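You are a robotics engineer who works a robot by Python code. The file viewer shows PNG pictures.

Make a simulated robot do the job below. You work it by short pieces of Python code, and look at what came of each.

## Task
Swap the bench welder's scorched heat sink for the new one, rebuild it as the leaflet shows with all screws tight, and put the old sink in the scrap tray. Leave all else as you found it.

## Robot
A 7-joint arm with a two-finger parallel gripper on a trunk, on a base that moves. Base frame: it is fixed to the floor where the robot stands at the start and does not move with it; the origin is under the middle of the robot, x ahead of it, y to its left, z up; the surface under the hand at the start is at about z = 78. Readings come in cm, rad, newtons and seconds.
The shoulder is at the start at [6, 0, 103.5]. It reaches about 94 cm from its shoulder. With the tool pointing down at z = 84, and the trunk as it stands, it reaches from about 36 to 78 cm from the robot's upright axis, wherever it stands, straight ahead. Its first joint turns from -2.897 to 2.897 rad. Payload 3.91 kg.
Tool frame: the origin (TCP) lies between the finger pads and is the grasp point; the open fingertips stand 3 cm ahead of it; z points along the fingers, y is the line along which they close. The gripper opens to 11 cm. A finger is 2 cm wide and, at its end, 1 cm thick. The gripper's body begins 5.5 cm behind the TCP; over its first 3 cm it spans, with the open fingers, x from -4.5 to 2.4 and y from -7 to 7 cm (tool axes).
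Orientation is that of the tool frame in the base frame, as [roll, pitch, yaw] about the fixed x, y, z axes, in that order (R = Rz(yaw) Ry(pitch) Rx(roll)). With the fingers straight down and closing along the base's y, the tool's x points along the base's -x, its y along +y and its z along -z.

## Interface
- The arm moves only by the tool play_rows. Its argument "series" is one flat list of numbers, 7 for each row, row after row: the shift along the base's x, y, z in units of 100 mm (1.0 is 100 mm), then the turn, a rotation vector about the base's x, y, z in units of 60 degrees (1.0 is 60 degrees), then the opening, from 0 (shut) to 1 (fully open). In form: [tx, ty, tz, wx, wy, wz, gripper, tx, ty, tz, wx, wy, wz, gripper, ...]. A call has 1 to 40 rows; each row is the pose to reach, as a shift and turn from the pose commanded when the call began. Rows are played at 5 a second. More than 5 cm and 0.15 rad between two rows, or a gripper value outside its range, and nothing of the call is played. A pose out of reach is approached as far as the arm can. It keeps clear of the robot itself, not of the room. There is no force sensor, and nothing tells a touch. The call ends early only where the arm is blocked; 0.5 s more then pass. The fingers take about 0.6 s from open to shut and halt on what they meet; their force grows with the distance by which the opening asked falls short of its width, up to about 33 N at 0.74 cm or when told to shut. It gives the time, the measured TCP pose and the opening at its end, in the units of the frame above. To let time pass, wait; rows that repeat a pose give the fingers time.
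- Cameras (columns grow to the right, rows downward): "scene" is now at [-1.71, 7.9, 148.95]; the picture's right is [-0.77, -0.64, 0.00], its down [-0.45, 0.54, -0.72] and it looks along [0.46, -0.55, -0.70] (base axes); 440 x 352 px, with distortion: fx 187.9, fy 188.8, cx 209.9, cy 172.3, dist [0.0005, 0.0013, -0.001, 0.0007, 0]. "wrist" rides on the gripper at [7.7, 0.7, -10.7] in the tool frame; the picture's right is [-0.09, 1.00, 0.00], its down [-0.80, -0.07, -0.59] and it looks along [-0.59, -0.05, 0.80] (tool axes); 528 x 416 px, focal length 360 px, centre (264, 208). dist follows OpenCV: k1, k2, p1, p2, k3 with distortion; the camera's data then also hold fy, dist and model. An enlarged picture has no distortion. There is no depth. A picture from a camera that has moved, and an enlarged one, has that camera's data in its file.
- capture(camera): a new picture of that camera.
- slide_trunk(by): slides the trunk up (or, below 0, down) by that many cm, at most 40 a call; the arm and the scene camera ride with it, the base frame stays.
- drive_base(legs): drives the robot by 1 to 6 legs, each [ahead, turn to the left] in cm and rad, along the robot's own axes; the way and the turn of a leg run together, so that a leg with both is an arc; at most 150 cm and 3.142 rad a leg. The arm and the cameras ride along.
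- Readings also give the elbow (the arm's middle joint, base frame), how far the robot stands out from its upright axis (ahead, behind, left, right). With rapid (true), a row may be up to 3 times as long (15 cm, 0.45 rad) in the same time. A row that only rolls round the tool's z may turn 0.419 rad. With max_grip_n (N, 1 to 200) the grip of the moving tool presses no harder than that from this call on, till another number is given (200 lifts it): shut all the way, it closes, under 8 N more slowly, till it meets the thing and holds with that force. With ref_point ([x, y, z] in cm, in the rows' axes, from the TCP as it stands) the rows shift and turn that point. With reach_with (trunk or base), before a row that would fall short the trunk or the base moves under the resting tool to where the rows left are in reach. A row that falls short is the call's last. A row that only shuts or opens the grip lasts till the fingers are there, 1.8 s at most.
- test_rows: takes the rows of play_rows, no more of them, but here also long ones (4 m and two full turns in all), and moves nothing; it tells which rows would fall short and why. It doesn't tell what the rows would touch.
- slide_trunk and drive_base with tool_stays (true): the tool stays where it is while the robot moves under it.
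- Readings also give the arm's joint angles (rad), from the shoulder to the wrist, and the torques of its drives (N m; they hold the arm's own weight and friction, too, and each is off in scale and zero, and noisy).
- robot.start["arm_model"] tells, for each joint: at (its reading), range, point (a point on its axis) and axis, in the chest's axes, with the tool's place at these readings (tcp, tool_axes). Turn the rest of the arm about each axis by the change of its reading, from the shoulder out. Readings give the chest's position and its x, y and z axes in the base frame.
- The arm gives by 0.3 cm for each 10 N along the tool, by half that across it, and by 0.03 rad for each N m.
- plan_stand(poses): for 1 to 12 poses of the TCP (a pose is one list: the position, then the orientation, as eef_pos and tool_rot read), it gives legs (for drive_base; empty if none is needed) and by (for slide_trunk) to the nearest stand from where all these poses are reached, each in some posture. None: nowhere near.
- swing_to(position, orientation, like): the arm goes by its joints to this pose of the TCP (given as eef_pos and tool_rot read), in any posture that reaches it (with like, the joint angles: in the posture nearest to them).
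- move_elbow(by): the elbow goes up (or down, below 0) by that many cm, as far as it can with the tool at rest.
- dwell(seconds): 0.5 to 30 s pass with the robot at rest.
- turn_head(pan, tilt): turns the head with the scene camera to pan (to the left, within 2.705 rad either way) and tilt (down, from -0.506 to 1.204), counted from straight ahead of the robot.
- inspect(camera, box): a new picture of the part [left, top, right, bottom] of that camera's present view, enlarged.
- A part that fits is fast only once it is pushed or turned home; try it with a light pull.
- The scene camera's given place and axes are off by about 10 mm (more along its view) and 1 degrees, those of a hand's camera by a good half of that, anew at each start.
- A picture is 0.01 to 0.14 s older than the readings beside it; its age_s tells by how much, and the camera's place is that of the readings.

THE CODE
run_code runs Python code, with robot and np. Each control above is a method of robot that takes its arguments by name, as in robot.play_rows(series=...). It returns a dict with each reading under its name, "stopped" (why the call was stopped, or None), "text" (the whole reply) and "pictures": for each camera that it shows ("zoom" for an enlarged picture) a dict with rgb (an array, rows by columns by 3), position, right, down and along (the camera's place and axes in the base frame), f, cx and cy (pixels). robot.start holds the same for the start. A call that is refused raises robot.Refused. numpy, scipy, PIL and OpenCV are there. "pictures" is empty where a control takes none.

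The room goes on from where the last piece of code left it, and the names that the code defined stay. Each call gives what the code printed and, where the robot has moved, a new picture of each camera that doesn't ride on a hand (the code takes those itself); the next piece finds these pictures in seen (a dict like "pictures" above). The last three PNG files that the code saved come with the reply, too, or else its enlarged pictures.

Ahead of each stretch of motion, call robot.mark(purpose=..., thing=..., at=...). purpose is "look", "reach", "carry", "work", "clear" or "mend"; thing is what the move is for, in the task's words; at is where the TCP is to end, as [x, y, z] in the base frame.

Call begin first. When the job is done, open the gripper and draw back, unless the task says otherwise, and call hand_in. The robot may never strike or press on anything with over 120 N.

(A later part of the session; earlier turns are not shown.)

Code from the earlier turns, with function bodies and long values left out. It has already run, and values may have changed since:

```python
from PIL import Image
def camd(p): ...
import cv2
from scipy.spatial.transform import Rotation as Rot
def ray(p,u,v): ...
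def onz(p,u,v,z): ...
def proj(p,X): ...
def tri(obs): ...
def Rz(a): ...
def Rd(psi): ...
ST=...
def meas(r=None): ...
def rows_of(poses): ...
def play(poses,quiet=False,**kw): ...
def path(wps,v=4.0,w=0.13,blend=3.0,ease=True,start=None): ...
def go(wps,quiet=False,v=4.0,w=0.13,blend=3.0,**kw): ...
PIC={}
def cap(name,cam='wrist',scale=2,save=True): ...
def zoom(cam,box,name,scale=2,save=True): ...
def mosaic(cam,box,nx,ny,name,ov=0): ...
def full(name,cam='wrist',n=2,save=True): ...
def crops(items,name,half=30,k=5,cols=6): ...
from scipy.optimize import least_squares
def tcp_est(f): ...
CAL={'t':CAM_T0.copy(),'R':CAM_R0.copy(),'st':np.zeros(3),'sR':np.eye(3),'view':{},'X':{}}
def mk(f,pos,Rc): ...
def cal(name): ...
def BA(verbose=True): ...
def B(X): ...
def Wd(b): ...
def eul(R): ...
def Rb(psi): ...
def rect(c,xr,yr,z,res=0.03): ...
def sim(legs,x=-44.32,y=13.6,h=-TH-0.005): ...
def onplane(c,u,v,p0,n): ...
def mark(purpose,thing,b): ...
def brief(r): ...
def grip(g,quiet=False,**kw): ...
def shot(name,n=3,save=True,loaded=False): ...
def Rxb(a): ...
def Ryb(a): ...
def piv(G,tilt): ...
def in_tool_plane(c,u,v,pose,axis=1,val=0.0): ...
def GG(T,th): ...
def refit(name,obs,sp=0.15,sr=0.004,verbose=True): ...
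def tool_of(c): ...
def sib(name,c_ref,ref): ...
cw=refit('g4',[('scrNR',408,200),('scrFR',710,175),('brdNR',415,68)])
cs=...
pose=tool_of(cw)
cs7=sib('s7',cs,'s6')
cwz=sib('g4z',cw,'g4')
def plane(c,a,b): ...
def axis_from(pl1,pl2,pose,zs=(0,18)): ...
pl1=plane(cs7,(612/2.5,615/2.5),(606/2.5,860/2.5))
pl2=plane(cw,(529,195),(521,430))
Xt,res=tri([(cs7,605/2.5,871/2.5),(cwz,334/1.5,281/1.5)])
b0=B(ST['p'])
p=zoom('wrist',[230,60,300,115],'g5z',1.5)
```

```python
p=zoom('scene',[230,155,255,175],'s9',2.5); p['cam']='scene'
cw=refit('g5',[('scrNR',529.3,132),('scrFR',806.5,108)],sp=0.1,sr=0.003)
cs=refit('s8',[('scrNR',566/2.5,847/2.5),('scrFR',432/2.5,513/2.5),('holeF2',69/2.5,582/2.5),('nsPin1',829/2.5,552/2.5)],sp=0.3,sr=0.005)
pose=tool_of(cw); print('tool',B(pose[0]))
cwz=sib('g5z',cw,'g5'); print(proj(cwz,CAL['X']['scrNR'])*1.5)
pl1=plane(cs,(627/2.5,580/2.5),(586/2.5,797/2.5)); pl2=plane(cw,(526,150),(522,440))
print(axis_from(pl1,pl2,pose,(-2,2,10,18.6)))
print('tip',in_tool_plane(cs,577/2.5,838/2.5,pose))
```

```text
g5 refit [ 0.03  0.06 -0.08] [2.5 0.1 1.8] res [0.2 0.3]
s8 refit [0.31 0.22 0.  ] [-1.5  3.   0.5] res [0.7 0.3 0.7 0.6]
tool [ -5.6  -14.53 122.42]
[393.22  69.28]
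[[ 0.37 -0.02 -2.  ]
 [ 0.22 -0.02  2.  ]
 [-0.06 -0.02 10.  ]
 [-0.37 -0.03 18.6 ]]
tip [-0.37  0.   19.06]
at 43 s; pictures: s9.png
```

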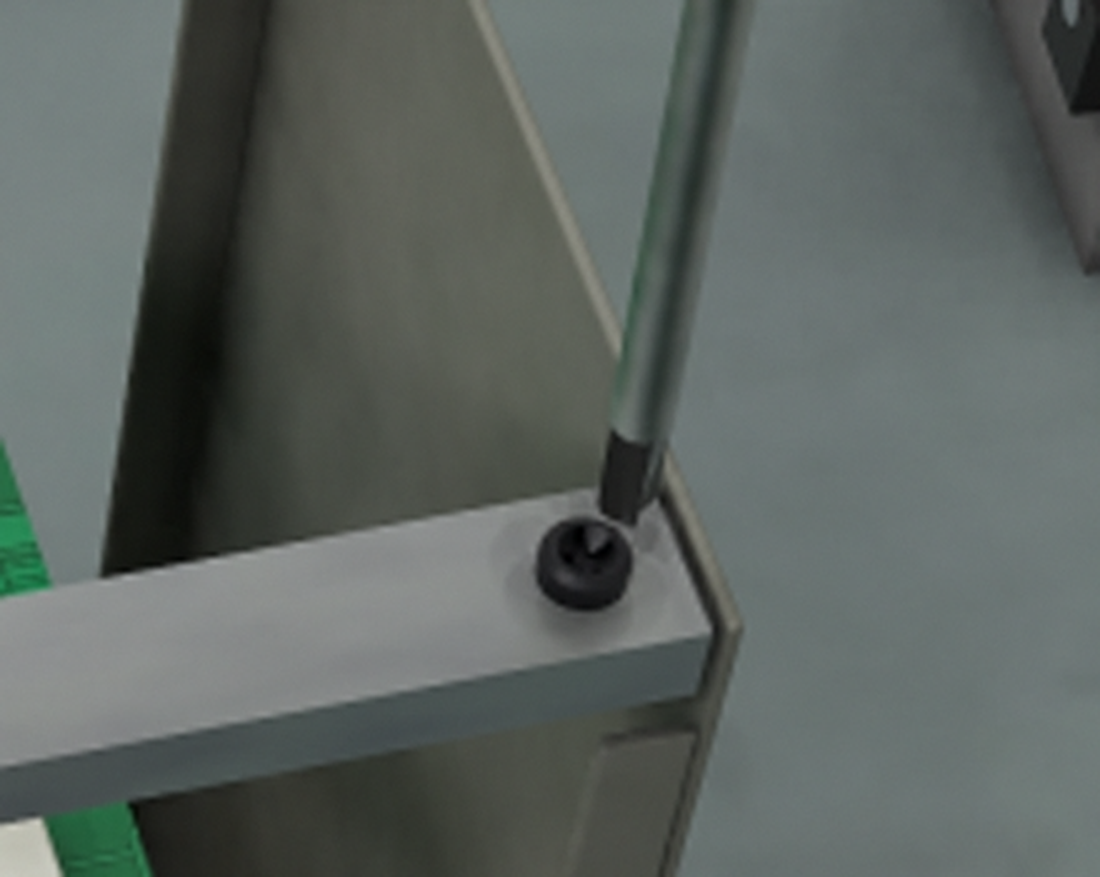

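```python
cs9=sib('s9',cs,'s8')
S,r1=tri([(cs9,587/2.5,548/2.5),(cwz,395/1.5,72/1.5)]); T,r2=tri([(cs9,627/2.5,501/2.5),(cwz,371.5/1.5,139.5/1.5)])
print(B(S),r1,B(T),r2,'shoulder in tool',pose[1].T@(T-pose[0]),'screw in tool',pose[1].T@(S-pose[0]))
print('head dia',np.linalg.norm(onz(cwz,332/1.5,68/1.5,102.8)-onz(cwz,457/1.5,62/1.5,102.8)),'recess',np.linalg.norm(onz(cwz,355/1.5,73/1.5,102.95)-onz(cwz,434/1.5,68/1.5,102.95)))
print('rail width',B(onz(cwz,274/1.5,208/1.5,102.6)),B(onz(cwz,534/1.5,186/1.5,102.6)))
for n,a in [('rail corner top',(712,632)),('rail corner bot',(700,694)),('wall corner',(742,622))]: print(n,onplane(cs9,a[0]/2.5,a[1]/2.5,[-6.4,0,0],[1,0,0]))
```

```text
[ -5.5  -14.69 103.01] [np.float64(0.004090069957240738), np.float64(0.00409006995724931)] [ -5.68 -14.88 103.94] [np.float64(0.0002032663649097037), np.float64(0.0002032663649351987)] shoulder in tool [-0.37 -0.04 18.48] screw in tool [-0.18  0.14 19.41]
head dia 0.8925055800155783 recess 0.5621281156466337
rail width [ -6.47 -15.69 102.6 ] [ -4.56 -15.69 102.6 ]
rail corner top [ -6.4  -15.68 102.57]
rail corner bot [ -6.4  -15.73 101.53]
wall corner [ -6.4  -15.97 102.64]
at 43 s; pictures: none, as the robot has not moved
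```

```python
SD={'sh':np.array([-0.37,-0.04,18.48]),'d':np.array([-0.036,0,1.0])}
def sd_R(psi):
    d=SD['d']/np.linalg.norm(SD['d']); Rc=Rot.align_vectors([[0,0,1]],[d])[0].as_matrix(); return Rb(psi)@Rc
def sd_pose(b,psi,e=np.zeros(3)):
    R=sd_R(psi); return Wd(np.array(b)-e)-R@SD['sh'],R
eNR=B(T)-B(ST['p']+ST['R']@SD['sh']); print('offset',eNR)
SNR=B(S); PSI=-np.pi/2
mark('work','near right screw',B(sd_pose(SNR+[0,0,-0.25],PSI,eNR)[0]))
r=go([sd_pose(SNR+[0,0,0.55],PSI,eNR)+(0,0.5),sd_pose(SNR+[0,0,-0.25],PSI,eNR)+(0,0.35)],blend=0.1)
p=zoom('scene',[230,155,255,175],'s10',2); p['cam']='scene'
p=zoom('wrist',[230,50,300,105],'g6z',1.5)
```

```text
offset [-0.14  0.19 -0.18]
t 44.4 bench [ -5.51 -15.19 121.54] err [-0.19 -0.01  0.12] rerr [ 3.  1. -1.] w 3.1 stopped None
   q [0.066, -0.169, -0.201, 2.121, 0.003, 1.199, 1.307] tau [0.03, -3.76, 0.41, -6.57, 0.02, -0.12, -0.02] elbow [-38.39  -7.56 151.7 ]
at 44 s; pictures: scene, s10.png, g6z.png
```

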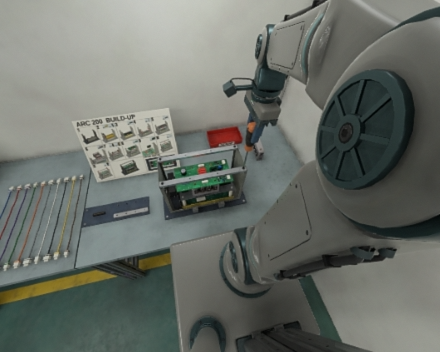

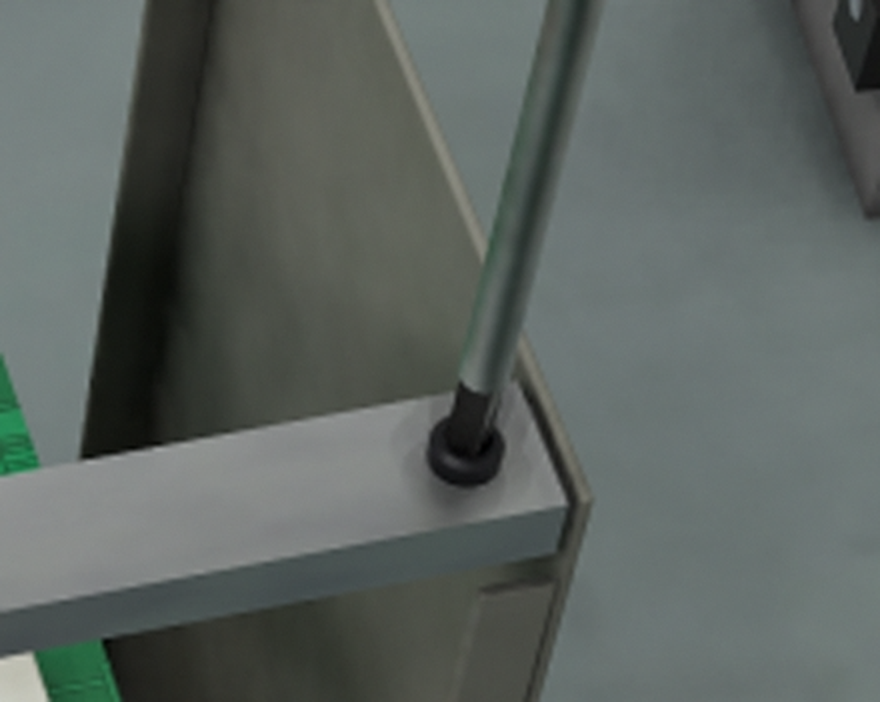

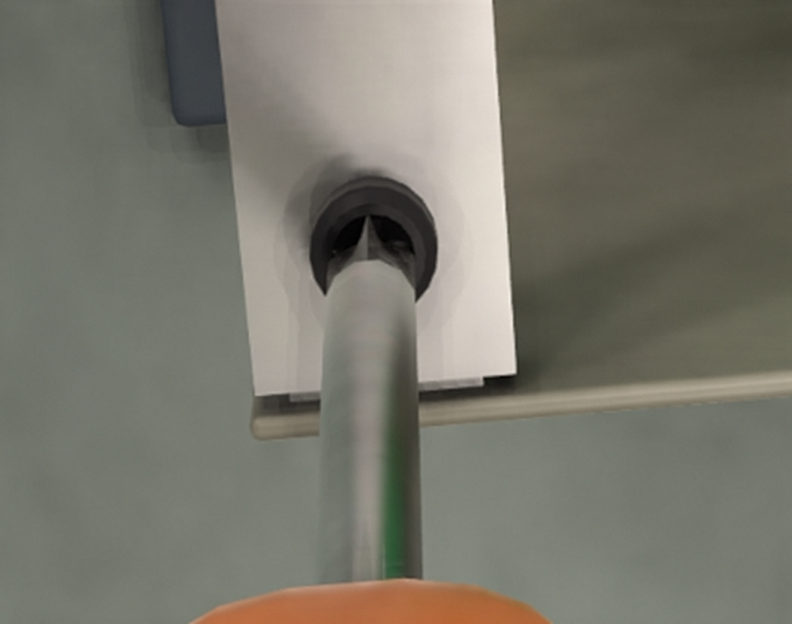

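```python
mark('work','near right screw',B(sd_pose(SNR+[0,0,-0.5],PSI+0.4,eNR)[0]))
r=play([sd_pose(SNR+[0,0,-0.5],PSI,eNR)+(0,),sd_pose(SNR+[0,0,-0.5],PSI+0.05,eNR)+(0,),sd_pose(SNR+[0,0,-0.5],PSI+0.13,eNR)+(0,)])
r=play([sd_pose(SNR+[0,0,-0.5],PSI+a,eNR)+(0,) for a in (0.22,0.31,0.4)]); PSI+=0.4
p=zoom('scene',[230,155,255,175],'s10',2); p['cam']='scene'
p=zoom('wrist',[230,50,300,105],'g6z',1.5)
```

```text
t 45.6 bench [ -5.5  -15.18 121.54] err [-0.22 -0.01  0.37] rerr [2. 1. 5.] w 3.1 stopped None
   q [0.052, -0.166, -0.213, 2.117, 0.0, 1.201, 1.178] tau [-0.15, -2.39, 0.22, -3.41, 0.06, -0.28, -0.04] elbow [-38.36  -7.75 151.65]
t 46.5 bench [ -5.4  -15.09 121.57] err [-0.19  0.05  0.4 ] rerr [ 2. -3. -1.] w 3.1 stopped None
   q [0.026, -0.164, -0.232, 2.114, -0.007, 1.206, 0.92] tau [-0.29, -2.36, 0.1, -4.83, 0.08, 0.03, -0.04] elbow [-38.02  -7.68 151.85]
at 47 s; pictures: scene, s10.png, g6z.png
```

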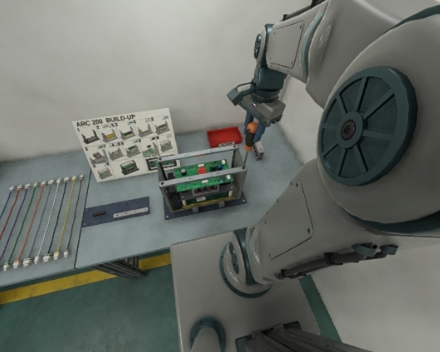

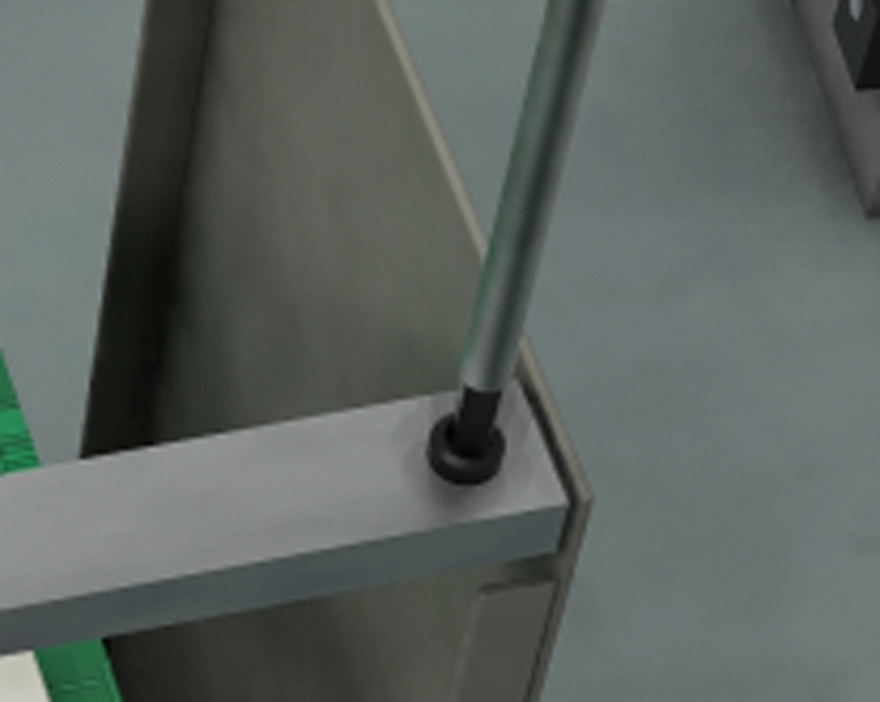

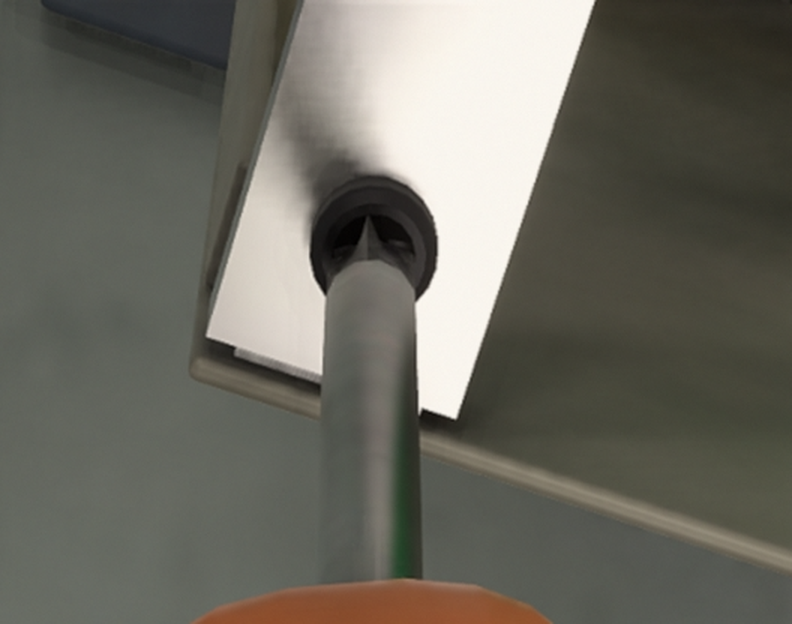

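```python
def turn(S,e,p0,p1,z0,z1,step=0.3,g=0):
    n=int(np.ceil(abs(p1-p0)/step))+1; out=[]
    tt=np.arange(1,n+1)/n; e_=min(0.5,1.0/n); D=1-e_
    for t in tt:
        x=(t*t/(2*e_) if t<e_ else (D-(1-t)**2/(2*e_) if t>1-e_ else t-e_/2))/D
        out.append(sd_pose(S+[0,0,z0+(z1-z0)*x],p0+(p1-p0)*x,e)+(g,))
    return out
P1=-np.pi/2+4.2
ps=turn(SNR,eNR,PSI,P1,-0.4,-0.3)
print(robot.test_rows(series=rows_of(ps))['text'])
mark('work','near right screw',B(ps[-1][0]))
r=play(ps,rapid=True); PSI=P1
p=zoom('scene',[230,155,255,175],'s11',2); p['cam']='scene'
p=zoom('wrist',[230,50,300,105],'g7z',1.5)
```

```text
every row is in reach
t 49.7 bench [ -5.75 -14.84 121.54] err [-0.11 -0.07  0.17] rerr [ 5. -2. -3.] w 3.1 stopped None
   q [-0.529, -0.267, -0.651, 2.152, -0.182, 1.176, -2.663] tau [-0.12, -0.46, 0.77, -4.23, -0.13, -0.07, -0.01] elbow [-40.59 -12.58 150.92]
at 50 s; pictures: scene, s11.png, g7z.png
```

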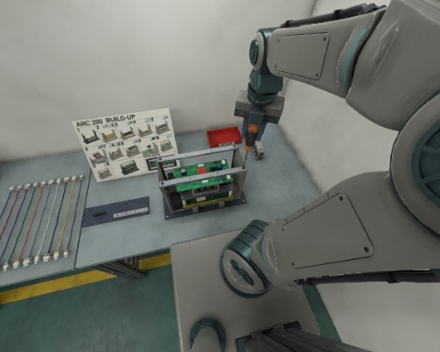

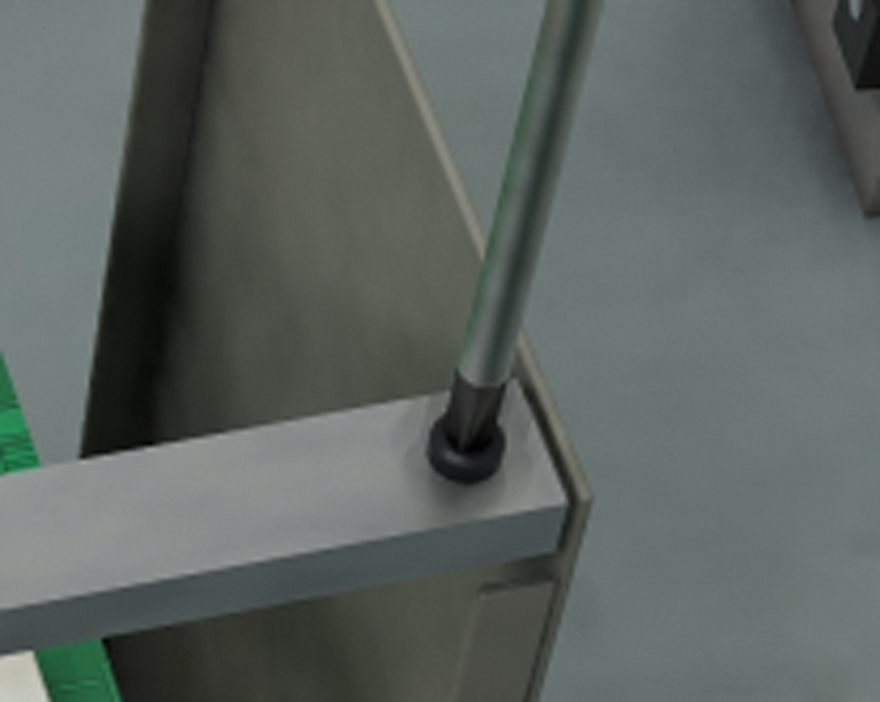

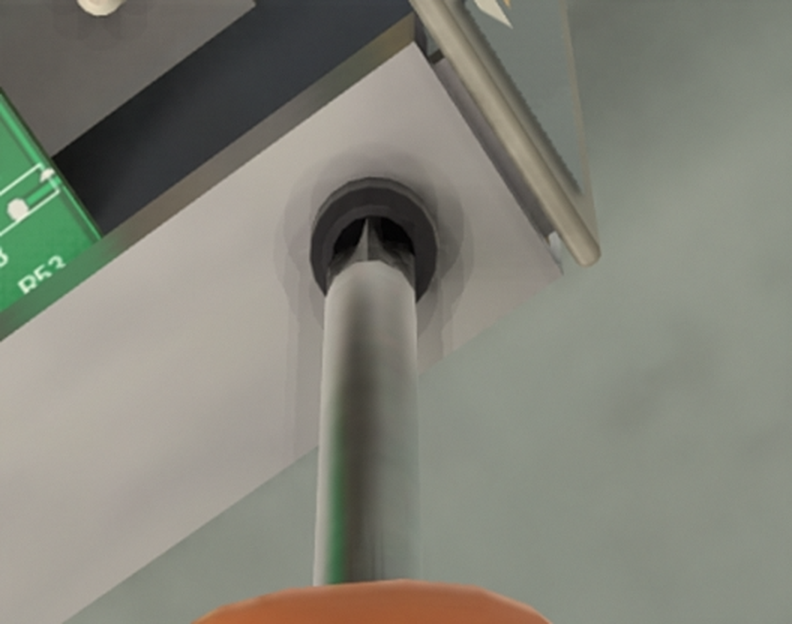

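```python
def shift_between(a,b,box):
    l,t,r_,bt=box
    A=cv2.cvtColor(a,cv2.COLOR_RGB2GRAY).astype(np.float32); Bm=cv2.cvtColor(b,cv2.COLOR_RGB2GRAY).astype(np.float32)
    k=8; tpl=cv2.resize(A[t:bt,l:r_],None,fx=k,fy=k,interpolation=cv2.INTER_CUBIC); m=25
    big=cv2.resize(Bm[t-m:bt+m,l-m:r_+m],None,fx=k,fy=k,interpolation=cv2.INTER_CUBIC)
    res=cv2.matchTemplate(big,tpl,cv2.TM_CCOEFF_NORMED); _,mx,_,loc=cv2.minMaxLoc(res); return np.array(loc)/k-m,round(mx,3)
print('head',shift_between(PIC['s9']['rgb'],PIC['s11']['rgb'],(210,229,256,248)),'rail corner',shift_between(PIC['s9']['rgb'],PIC['s11']['rgb'],(265,235,305,300)))
print('px per cm up',proj(cs9,S+[0,0,1])-proj(cs9,S))
Image.fromarray(np.hstack([cv2.resize(PIC[k]['rgb'][190:260,200:270],None,fx=7,fy=7,interpolation=cv2.INTER_CUBIC) for k in('s9','s10','s11')])).save('c.png')
```

```text
head (array([-0.5 , -2.38]), 0.984) rail corner (array([-0.75, -1.88]), 0.994)
px per cm up [  6.04 -25.21]
at 50 s; pictures: c.png
```

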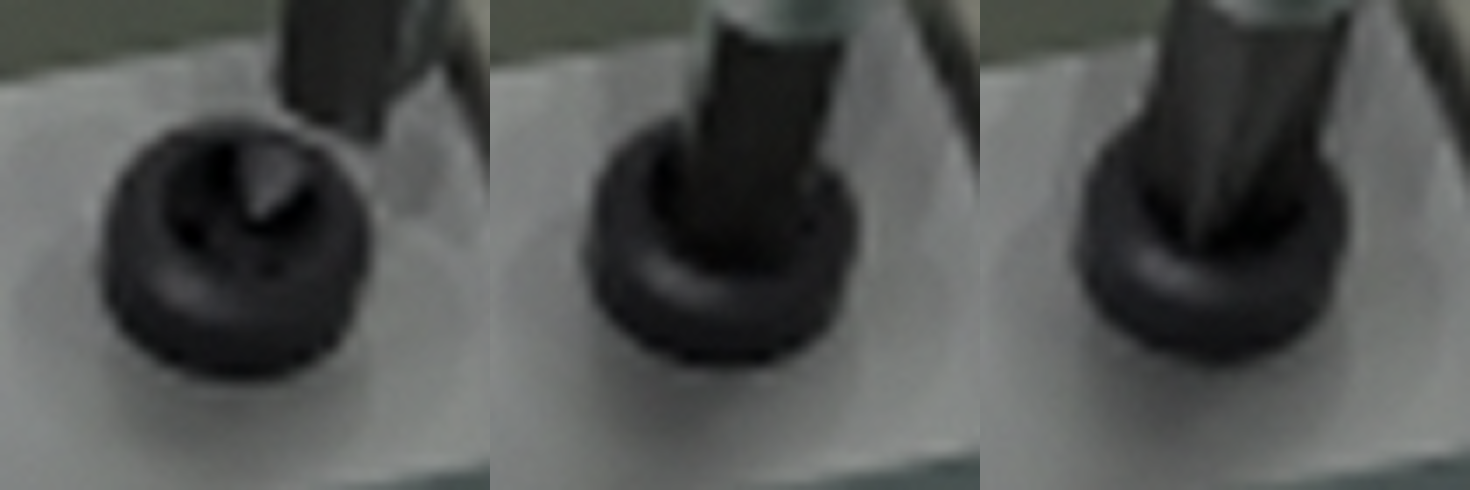

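```python
P0=PSI-1.5*np.pi
ps=[sd_pose(SNR+[0,0,0.3],PSI,eNR)+(0,),sd_pose(SNR+[0,0,1.0],PSI,eNR)+(0,)]+turn(SNR,eNR,PSI,P0,1.1,1.1,step=0.38)
mark('work','near right screw',B(ps[-1][0]))
r=play(ps,rapid=True); PSI=P0
p=zoom('scene',[230,155,255,175],'s12',2); p['cam']='scene'
p=zoom('wrist',[230,50,300,105],'g8z',1.5)
print('head',shift_between(PIC['s9']['rgb'],PIC['s12']['rgb'],(210,229,256,248)),'rail corner',shift_between(PIC['s9']['rgb'],PIC['s12']['rgb'],(265,235,305,300)))
```

```text
t 53.3 bench [ -5.48 -15.13 122.67] err [-0.01  0.03 -0.1 ] rerr [6. 2. 1.] w 3.1 stopped None
   q [0.145, -0.187, -0.131, 2.105, 0.016, 1.216, 1.805] tau [0.36, -5.53, 0.04, -8.72, 0.06, 0.05, -0.08] elbow [-38.92  -7.02 151.42]
head (array([ 0.12, -1.75]), 0.99) rail corner (array([ 0.  , -0.75]), 0.996)
at 53 s; pictures: scene, s12.png, g8z.png
```

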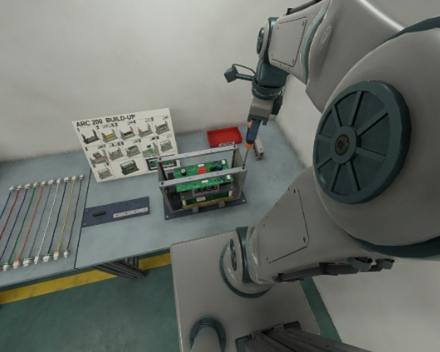

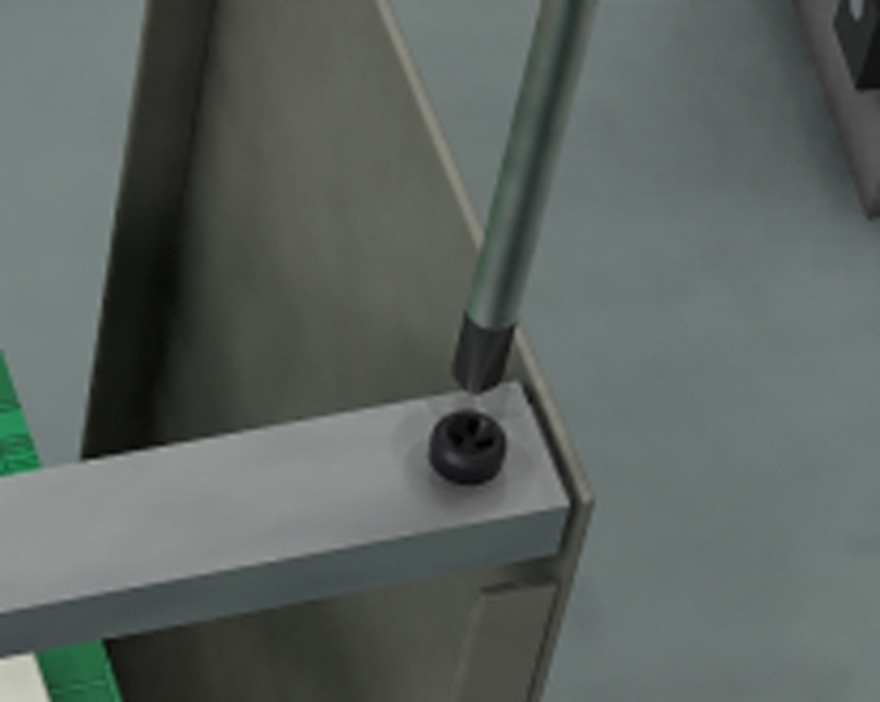

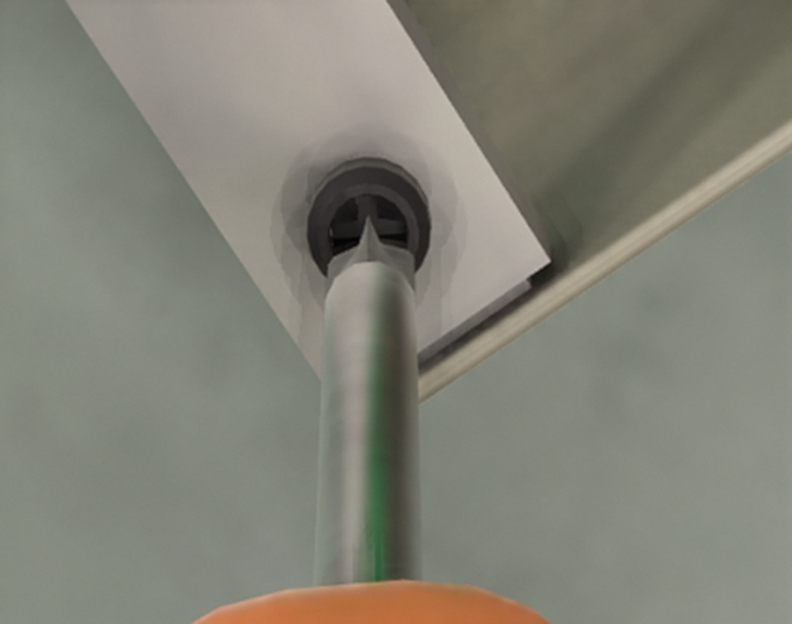

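```python
def stroke(S,e,p0,p1,h,dh,back=None,push=-0.3,step=0.38):
    ps=[sd_pose(S+[0,0,h+0.45],p0,e)+(0,),sd_pose(S+[0,0,h],p0,e)+(0,),sd_pose(S+[0,0,h+push],p0,e)+(0,)]
    ps+=turn(S,e,p0,p1,h+push,h+dh+push,step=step)
    if back is not None:
        ps+=[sd_pose(S+[0,0,h+dh+0.2],p1,e)+(0,),sd_pose(S+[0,0,h+dh+0.9],p1,e)+(0,)]+turn(S,e,p1,back,h+dh+1.0,h+dh+1.0,step=0.42)
    return ps
def riseNR(name):
    p=zoom('scene',[230,155,255,175],name,2); p['cam']='scene'
    a=shift_between(PIC['s9']['rgb'],p['rgb'],(210,229,256,248)); b=shift_between(PIC['s9']['rgb'],p['rgb'],(265,235,305,300))
    print('rise',round(-(a[0][1]-b[0][1])/25.2,3),a,b); return -(a[0][1]-b[0][1])/25.2
tot=4.2; h=0.04
for i in range(2):
    P1=2.25; P0=P1-1.5*np.pi
    r=play(stroke(SNR,eNR,PSI,P1,h,0.05,back=P0),rapid=True); tot+=P1-PSI; PSI=P0
    print('turns',tot/2/np.pi); h=riseNR('s13')
p=zoom('wrist',[230,50,300,105],'g8z',1.5)
```

```text
t 59.9 bench [ -5.78 -14.96 122.65] err [-0.21  0.14 -0.11] rerr [ 0. -1. -2.] w 3.1 stopped None
   q [0.168, -0.199, -0.103, 2.115, 0.009, 1.203, 2.194] tau [0.29, -5.34, 0.6, -8.31, -0.07, -0.09, -0.03] elbow [-39.27  -6.63 151.49]
turns 1.3580986219567646
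rise 0.089 (array([ 0.75, -3.62]), 0.98) (array([ 0.25, -1.38]), 0.995)
t 66.7 bench [ -5.69 -15.09 122.77] err [-0.13  0.01 -0.04] rerr [3. 1. 3.] w 3.1 stopped None
   q [0.23, -0.201, -0.052, 2.115, 0.023, 1.208, 2.173] tau [0.31, -6.05, 0.42, -8.21, -0.08, -0.04, -0.06] elbow [-39.49  -6.51 151.33]
turns 2.1080986219567643
rise 0.154 (array([ 0.62, -3.88]), 0.976) (array([-0.38,  0.  ]), 0.997)
at 67 s; pictures: scene, s13.png, g8z.png
```

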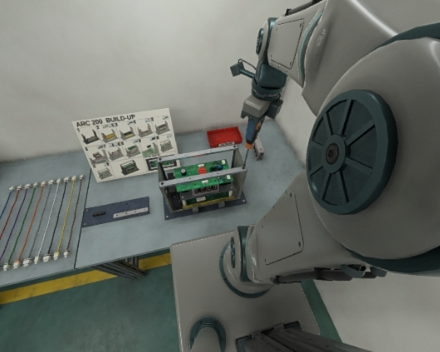

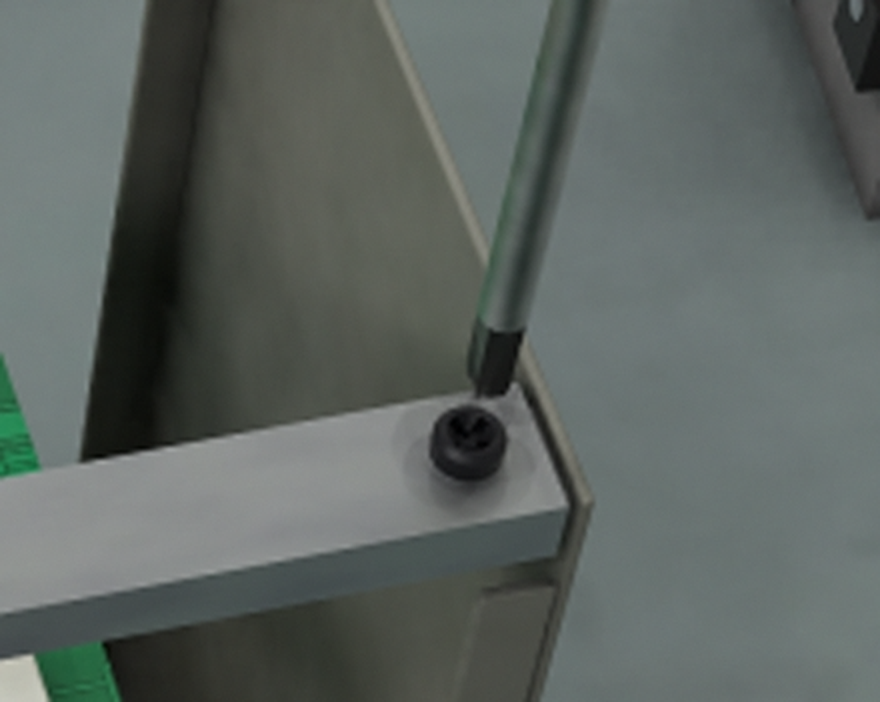

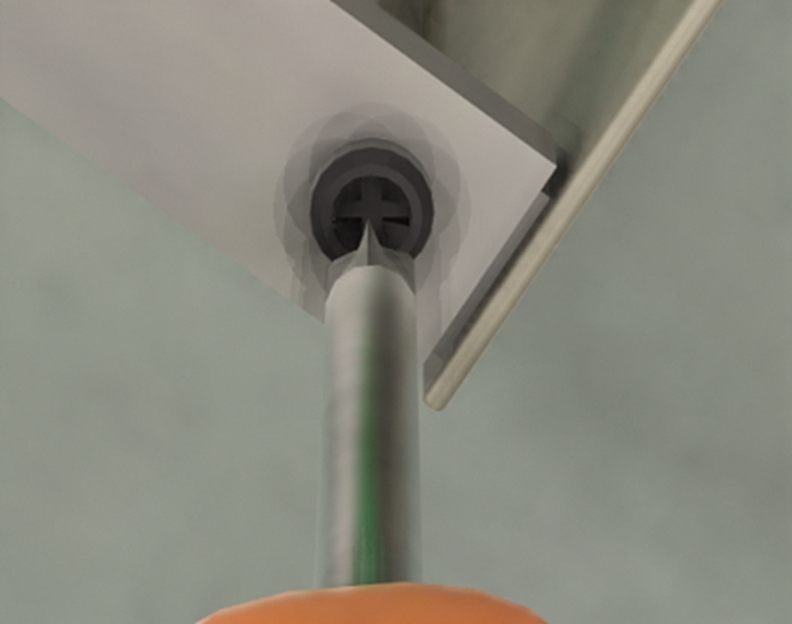

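```python
for i in range(3):
    r=play(stroke(SNR,eNR,PSI,P1,h,0.06,back=P0),rapid=True); tot+=P1-PSI; PSI=P0
    print('turns',tot/2/np.pi); h2=riseNR('s13'); d=h2-h; h=h2
    if d<0.035 or d>0.12: break
p=zoom('wrist',[230,50,300,105],'g8z',1.5)
```

```text
t 73.5 bench [ -5.64 -15.1  122.75] err [-0.08  0.   -0.14] rerr [ 1. -3. -2.] w 3.1 stopped None
   q [0.257, -0.201, -0.028, 2.115, 0.026, 1.204, 2.173] tau [0.27, -5.44, 0.4, -8.55, -0.05, -0.08, -0.01] elbow [-39.35  -6.13 151.54]
turns 2.8580986219567643
rise 0.203 (array([ 1.12, -6.88]), 0.961) (array([-0.38, -1.75]), 0.995)
t 80.2 bench [ -5.69 -15.05 122.8 ] err [-0.12  0.05 -0.14] rerr [4. 4. 2.] w 3.1 stopped None
   q [0.265, -0.199, -0.021, 2.115, 0.031, 1.21, 2.168] tau [-0.01, -6.08, 0.25, -8.29, -0.04, -0.05, -0.08] elbow [-39.11  -6.17 151.7 ]
turns 3.608098621956765
rise 0.238 (array([ 1.25, -5.5 ]), 0.939) (array([-0.5,  0.5]), 0.995)
at 80 s; pictures: scene, s13.png, g8z.png
```

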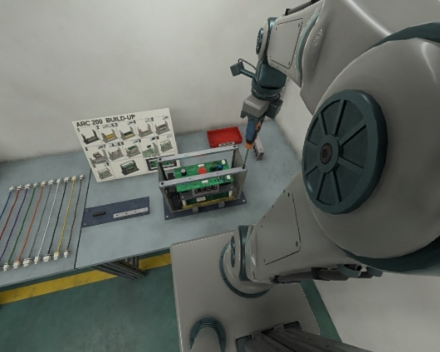

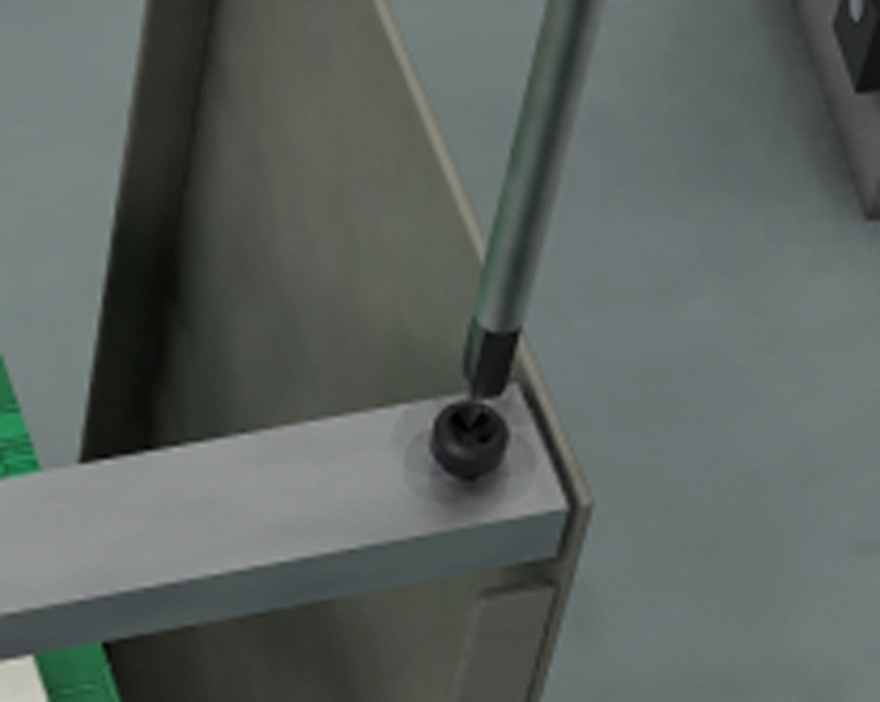

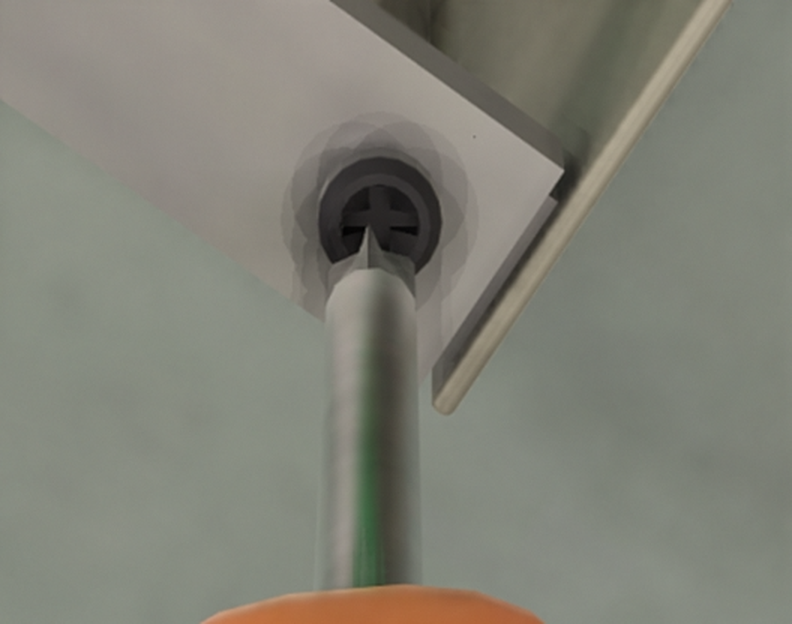

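```python
def riseNR(name,take=True):
    if take: p=zoom('scene',[230,155,255,175],name,2); p['cam']='scene'
    p=PIC[name]
    a=shift_between(PIC['s12']['rgb'],p['rgb'],(210,202,236,226)); b=shift_between(PIC['s12']['rgb'],p['rgb'],(265,235,305,300))
    h=0.045-(a[0][1]-b[0][1])/25.2; print('rise',round(h,3),a,b); return h
riseNR('s9',False); h=riseNR('s13',False)
r=play(stroke(SNR,eNR,PSI,P1,h,0.06,back=P0),rapid=True); tot+=P1-PSI; PSI=P0
print('turns',tot/2/np.pi); h=riseNR('s14')
p=zoom('wrist',[230,50,300,105],'g8z',1.5)
Image.fromarray(np.hstack([cv2.resize(PIC[k]['rgb'][180:260,200:300],None,fx=5,fy=5,interpolation=cv2.INTER_CUBIC) for k in('s12','s13','s14')])).save('c.png')
```

```text
rise -0.015 (array([-0.62,  2.25]), 0.988) (array([0.  , 0.75]), 0.996)
rise 0.253 (array([ 0.62, -3.88]), 0.964) (array([-0.5 ,  1.38]), 0.994)
t 87.2 bench [ -5.71 -15.1  122.82] err [-0.15  0.   -0.17] rerr [-1.  0.  5.] w 3.1 stopped None
   q [0.283, -0.201, -0.005, 2.115, 0.03, 1.208, 2.161] tau [-0.13, -5.85, 0.07, -8.12, 0.0, -0.08, 0.0] elbow [-38.97  -5.73 151.63]
turns 4.358098621956764
rise 0.298 (array([ 0.88, -5.25]), 0.948) (array([-0.75,  1.12]), 0.992)
at 87 s; pictures: scene, s14.png, g8z.png, c.png
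```

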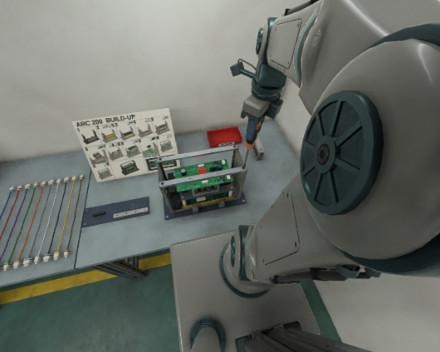

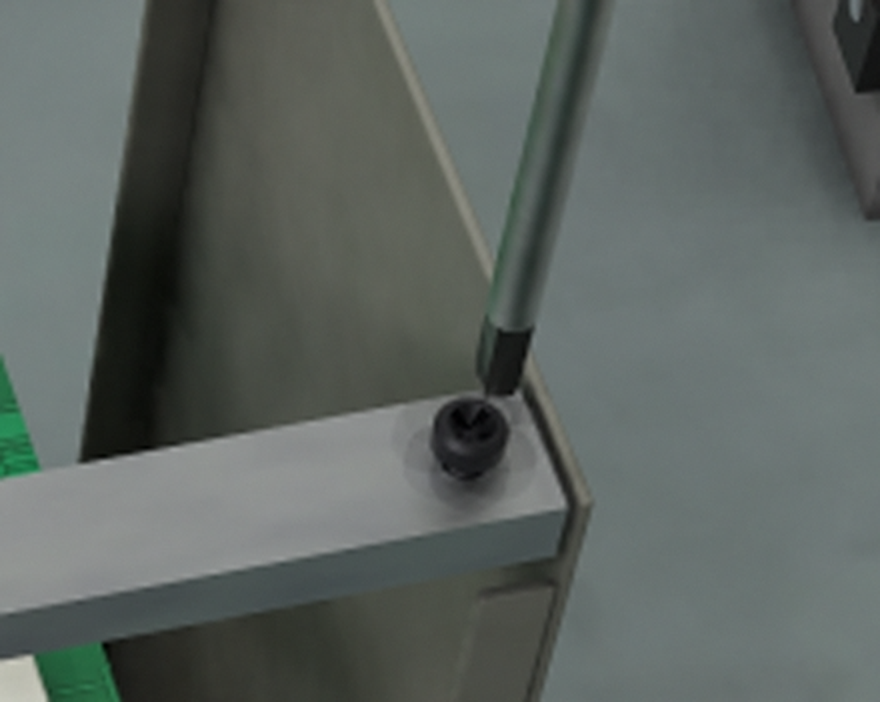

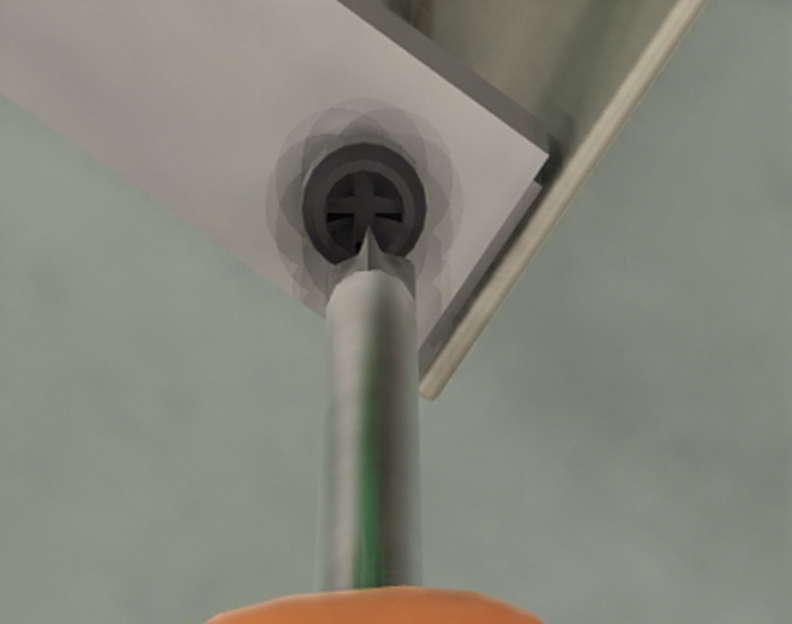

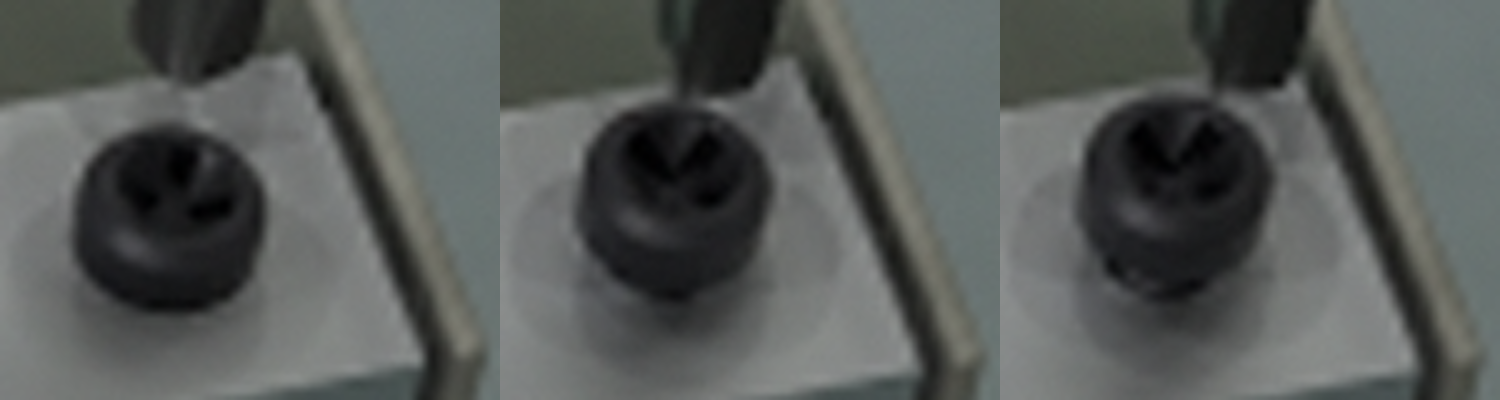

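```python
def drise(prev,name,boxz,tb,rb,ppc):
    p=zoom('scene',boxz,name,2); p['cam']='scene'
    a=shift_between(PIC[prev]['rgb'],p['rgb'],tb); b=shift_between(PIC[prev]['rgb'],p['rgb'],rb)
    d=-(a[0][1]-b[0][1])/ppc; print('d rise',round(d,3),a,b); return d
h=0.31; prev='s14'
print(drise('s13','tmp',[230,155,255,175],(214,204,256,228),(265,235,305,300),25.2))
for i in range(3):
    r=play(stroke(SNR,eNR,PSI,P1,h,0.05,back=P0),rapid=True); tot+=P1-PSI; PSI=P0
    print('turns',tot/2/np.pi); nm='s%d'%(15+i); d=drise(prev,nm,[230,155,255,175],(214,204,256,228),(265,235,305,300),25.2); prev=nm; h+=d
    if d<0.03 or d>0.12: break
p=zoom('wrist',[230,50,300,105],'g8z',1.5)
Image.fromarray(np.hstack([cv2.resize(PIC[k]['rgb'][180:260,200:300],None,fx=5,fy=5,interpolation=cv2.INTER_CUBIC) for k in('s14','s15',prev)])).save('c.png')
```

```text
d rise 0.06 (array([ 0.12, -1.62]), 0.992) (array([-0.25, -0.12]), 0.998)
0.05952380952380953
t 94.0 bench [ -5.8  -15.02 122.96] err [-0.24  0.08 -0.07] rerr [-0. -5.  5.] w 3.1 stopped None
   q [0.302, -0.204, 0.009, 2.115, 0.035, 1.206, 2.157] tau [-0.03, -5.84, 0.29, -8.35, 0.01, -0.08, -0.08] elbow [-39.62  -5.81 151.35]
turns 5.108098621956764
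d rise 0.089 (array([-0.75, -2.62]), 0.986) (array([ 0.25, -0.38]), 0.998)
t 100.9 bench [ -5.74 -15.07 122.89] err [-0.18  0.02 -0.23] rerr [ 1. -0.  0.] w 3.1 stopped None
   q [0.344, -0.202, 0.047, 2.112, 0.042, 1.211, 2.152] tau [-0.3, -5.39, -0.12, -8.79, -0.06, 0.09, -0.07] elbow [-39.09  -5.39 151.62]
turns 5.858098621956764
d rise 0.01 (array([2.  , 0.75]), 0.993) (array([0., 1.]), 0.997)
at 101 s; pictures: scene, s16.png, g8z.png, c.png
```

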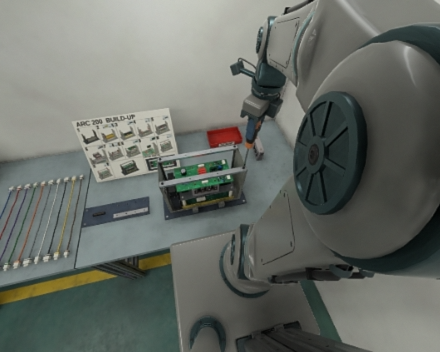

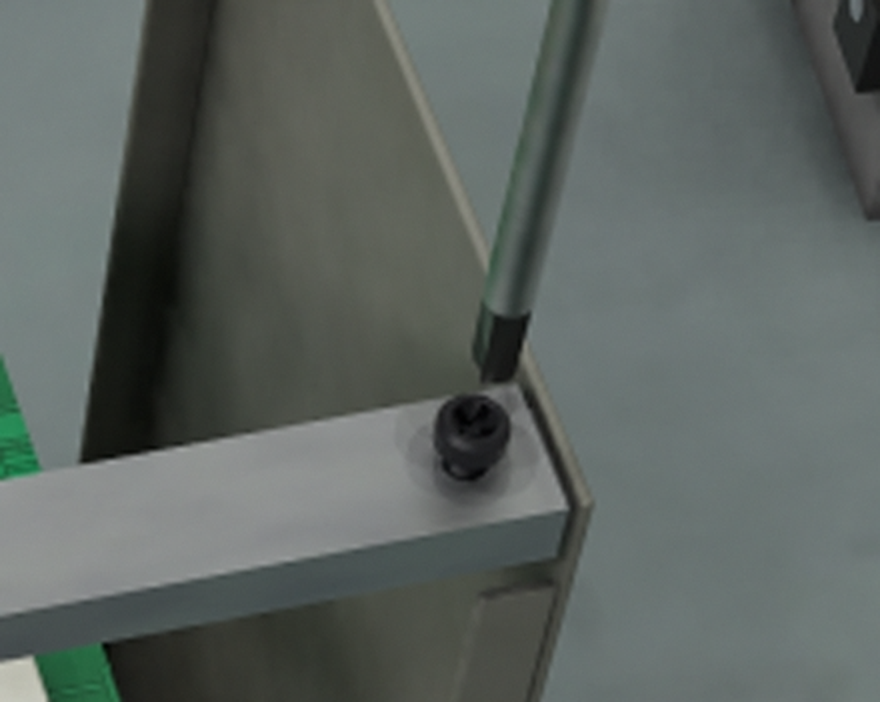

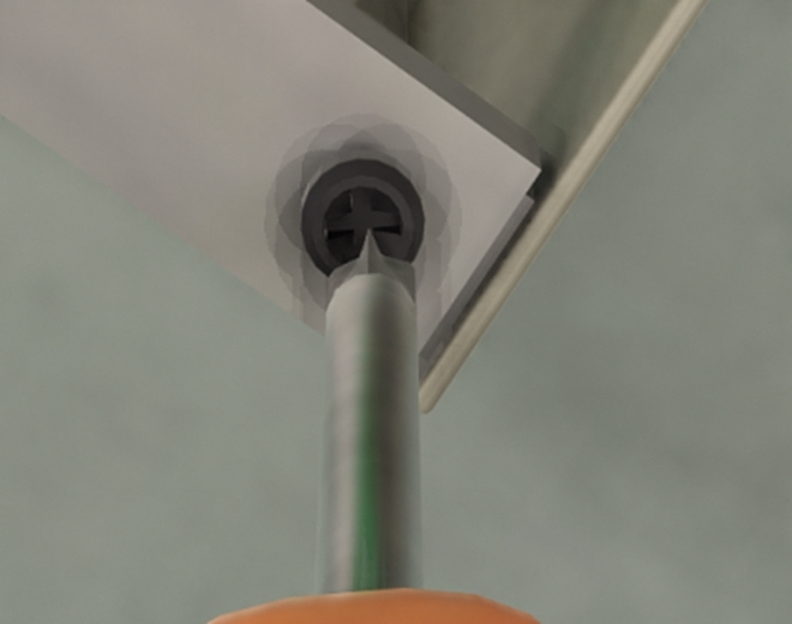

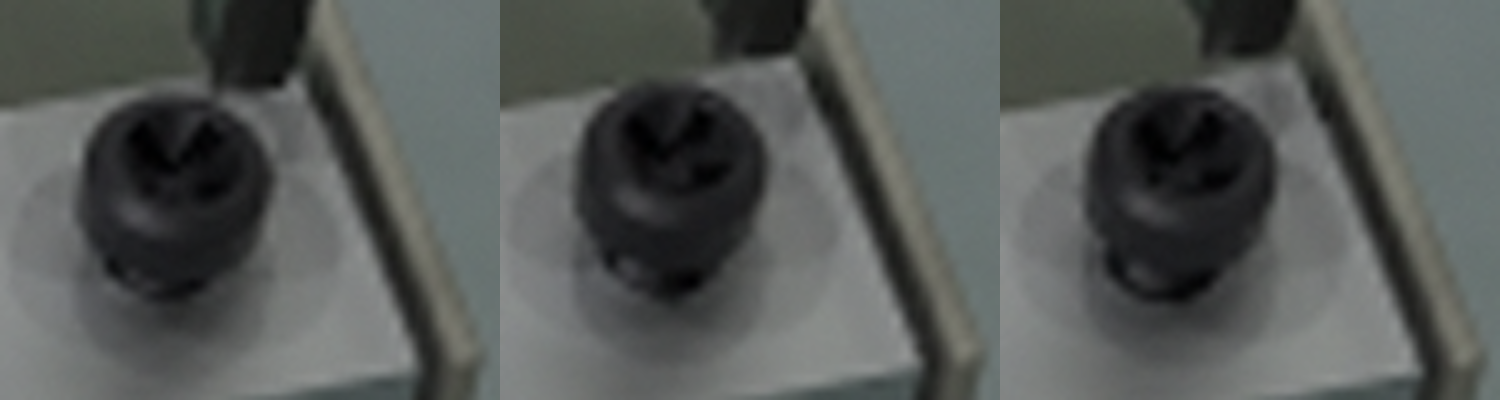

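```python
SD['sh']=np.array([-0.425,-0.04,18.41]); SD['d']=np.array([-0.039,0,1.0])
SNL=np.array([-5.5,14.68,103.0]); eNL=eNR*np.array([1,0.5,1])
PSI=-np.pi/2
wps=[sd_pose(SNR+[0,2,3],P0+0.1,eNR)+(0,3),sd_pose(SNL+[0,-2.5,3],PSI,eNL)+(0,),sd_pose(SNL+[0,0,1.0],PSI,eNL)+(0,1.5)]
mark('reach','near left screw',B(wps[-1][0]))
r=go(wps,blend=1.5)
p=zoom('wrist',[230,50,300,105],'g9z',1.5); p['cam']='wrist'
q=shot('g9',n=2)
sc=robot.capture(camera='scene')['pictures']['scene']; PIC['sc']=sc; sc['cam']='scene'
uv=proj(cal('sc'),Wd(SNL)); print(uv); BOXNL=[round(uv[0])-12,round(uv[1])-12,round(uv[0])+13,round(uv[1])+8]
p=zoom('scene',BOXNL,'t0',2); p['cam']='scene'
```

```text
t 103.3 bench [ -5.39  14.24 122.35] err [-0.07 -0.05 -0.25] rerr [5. 4. 2.] w 3.1 stopped None
   q [-0.063, -0.045, 0.511, 1.969, 0.065, 1.192, 2.121] tau [-0.16, -7.51, 0.22, -8.47, 0.07, -0.09, 0.04] elbow [-34.14  -5.14 151.64]
[161.36 183.29]
at 103 s; pictures: scene, g9z.png, g9.png, t0.png
```

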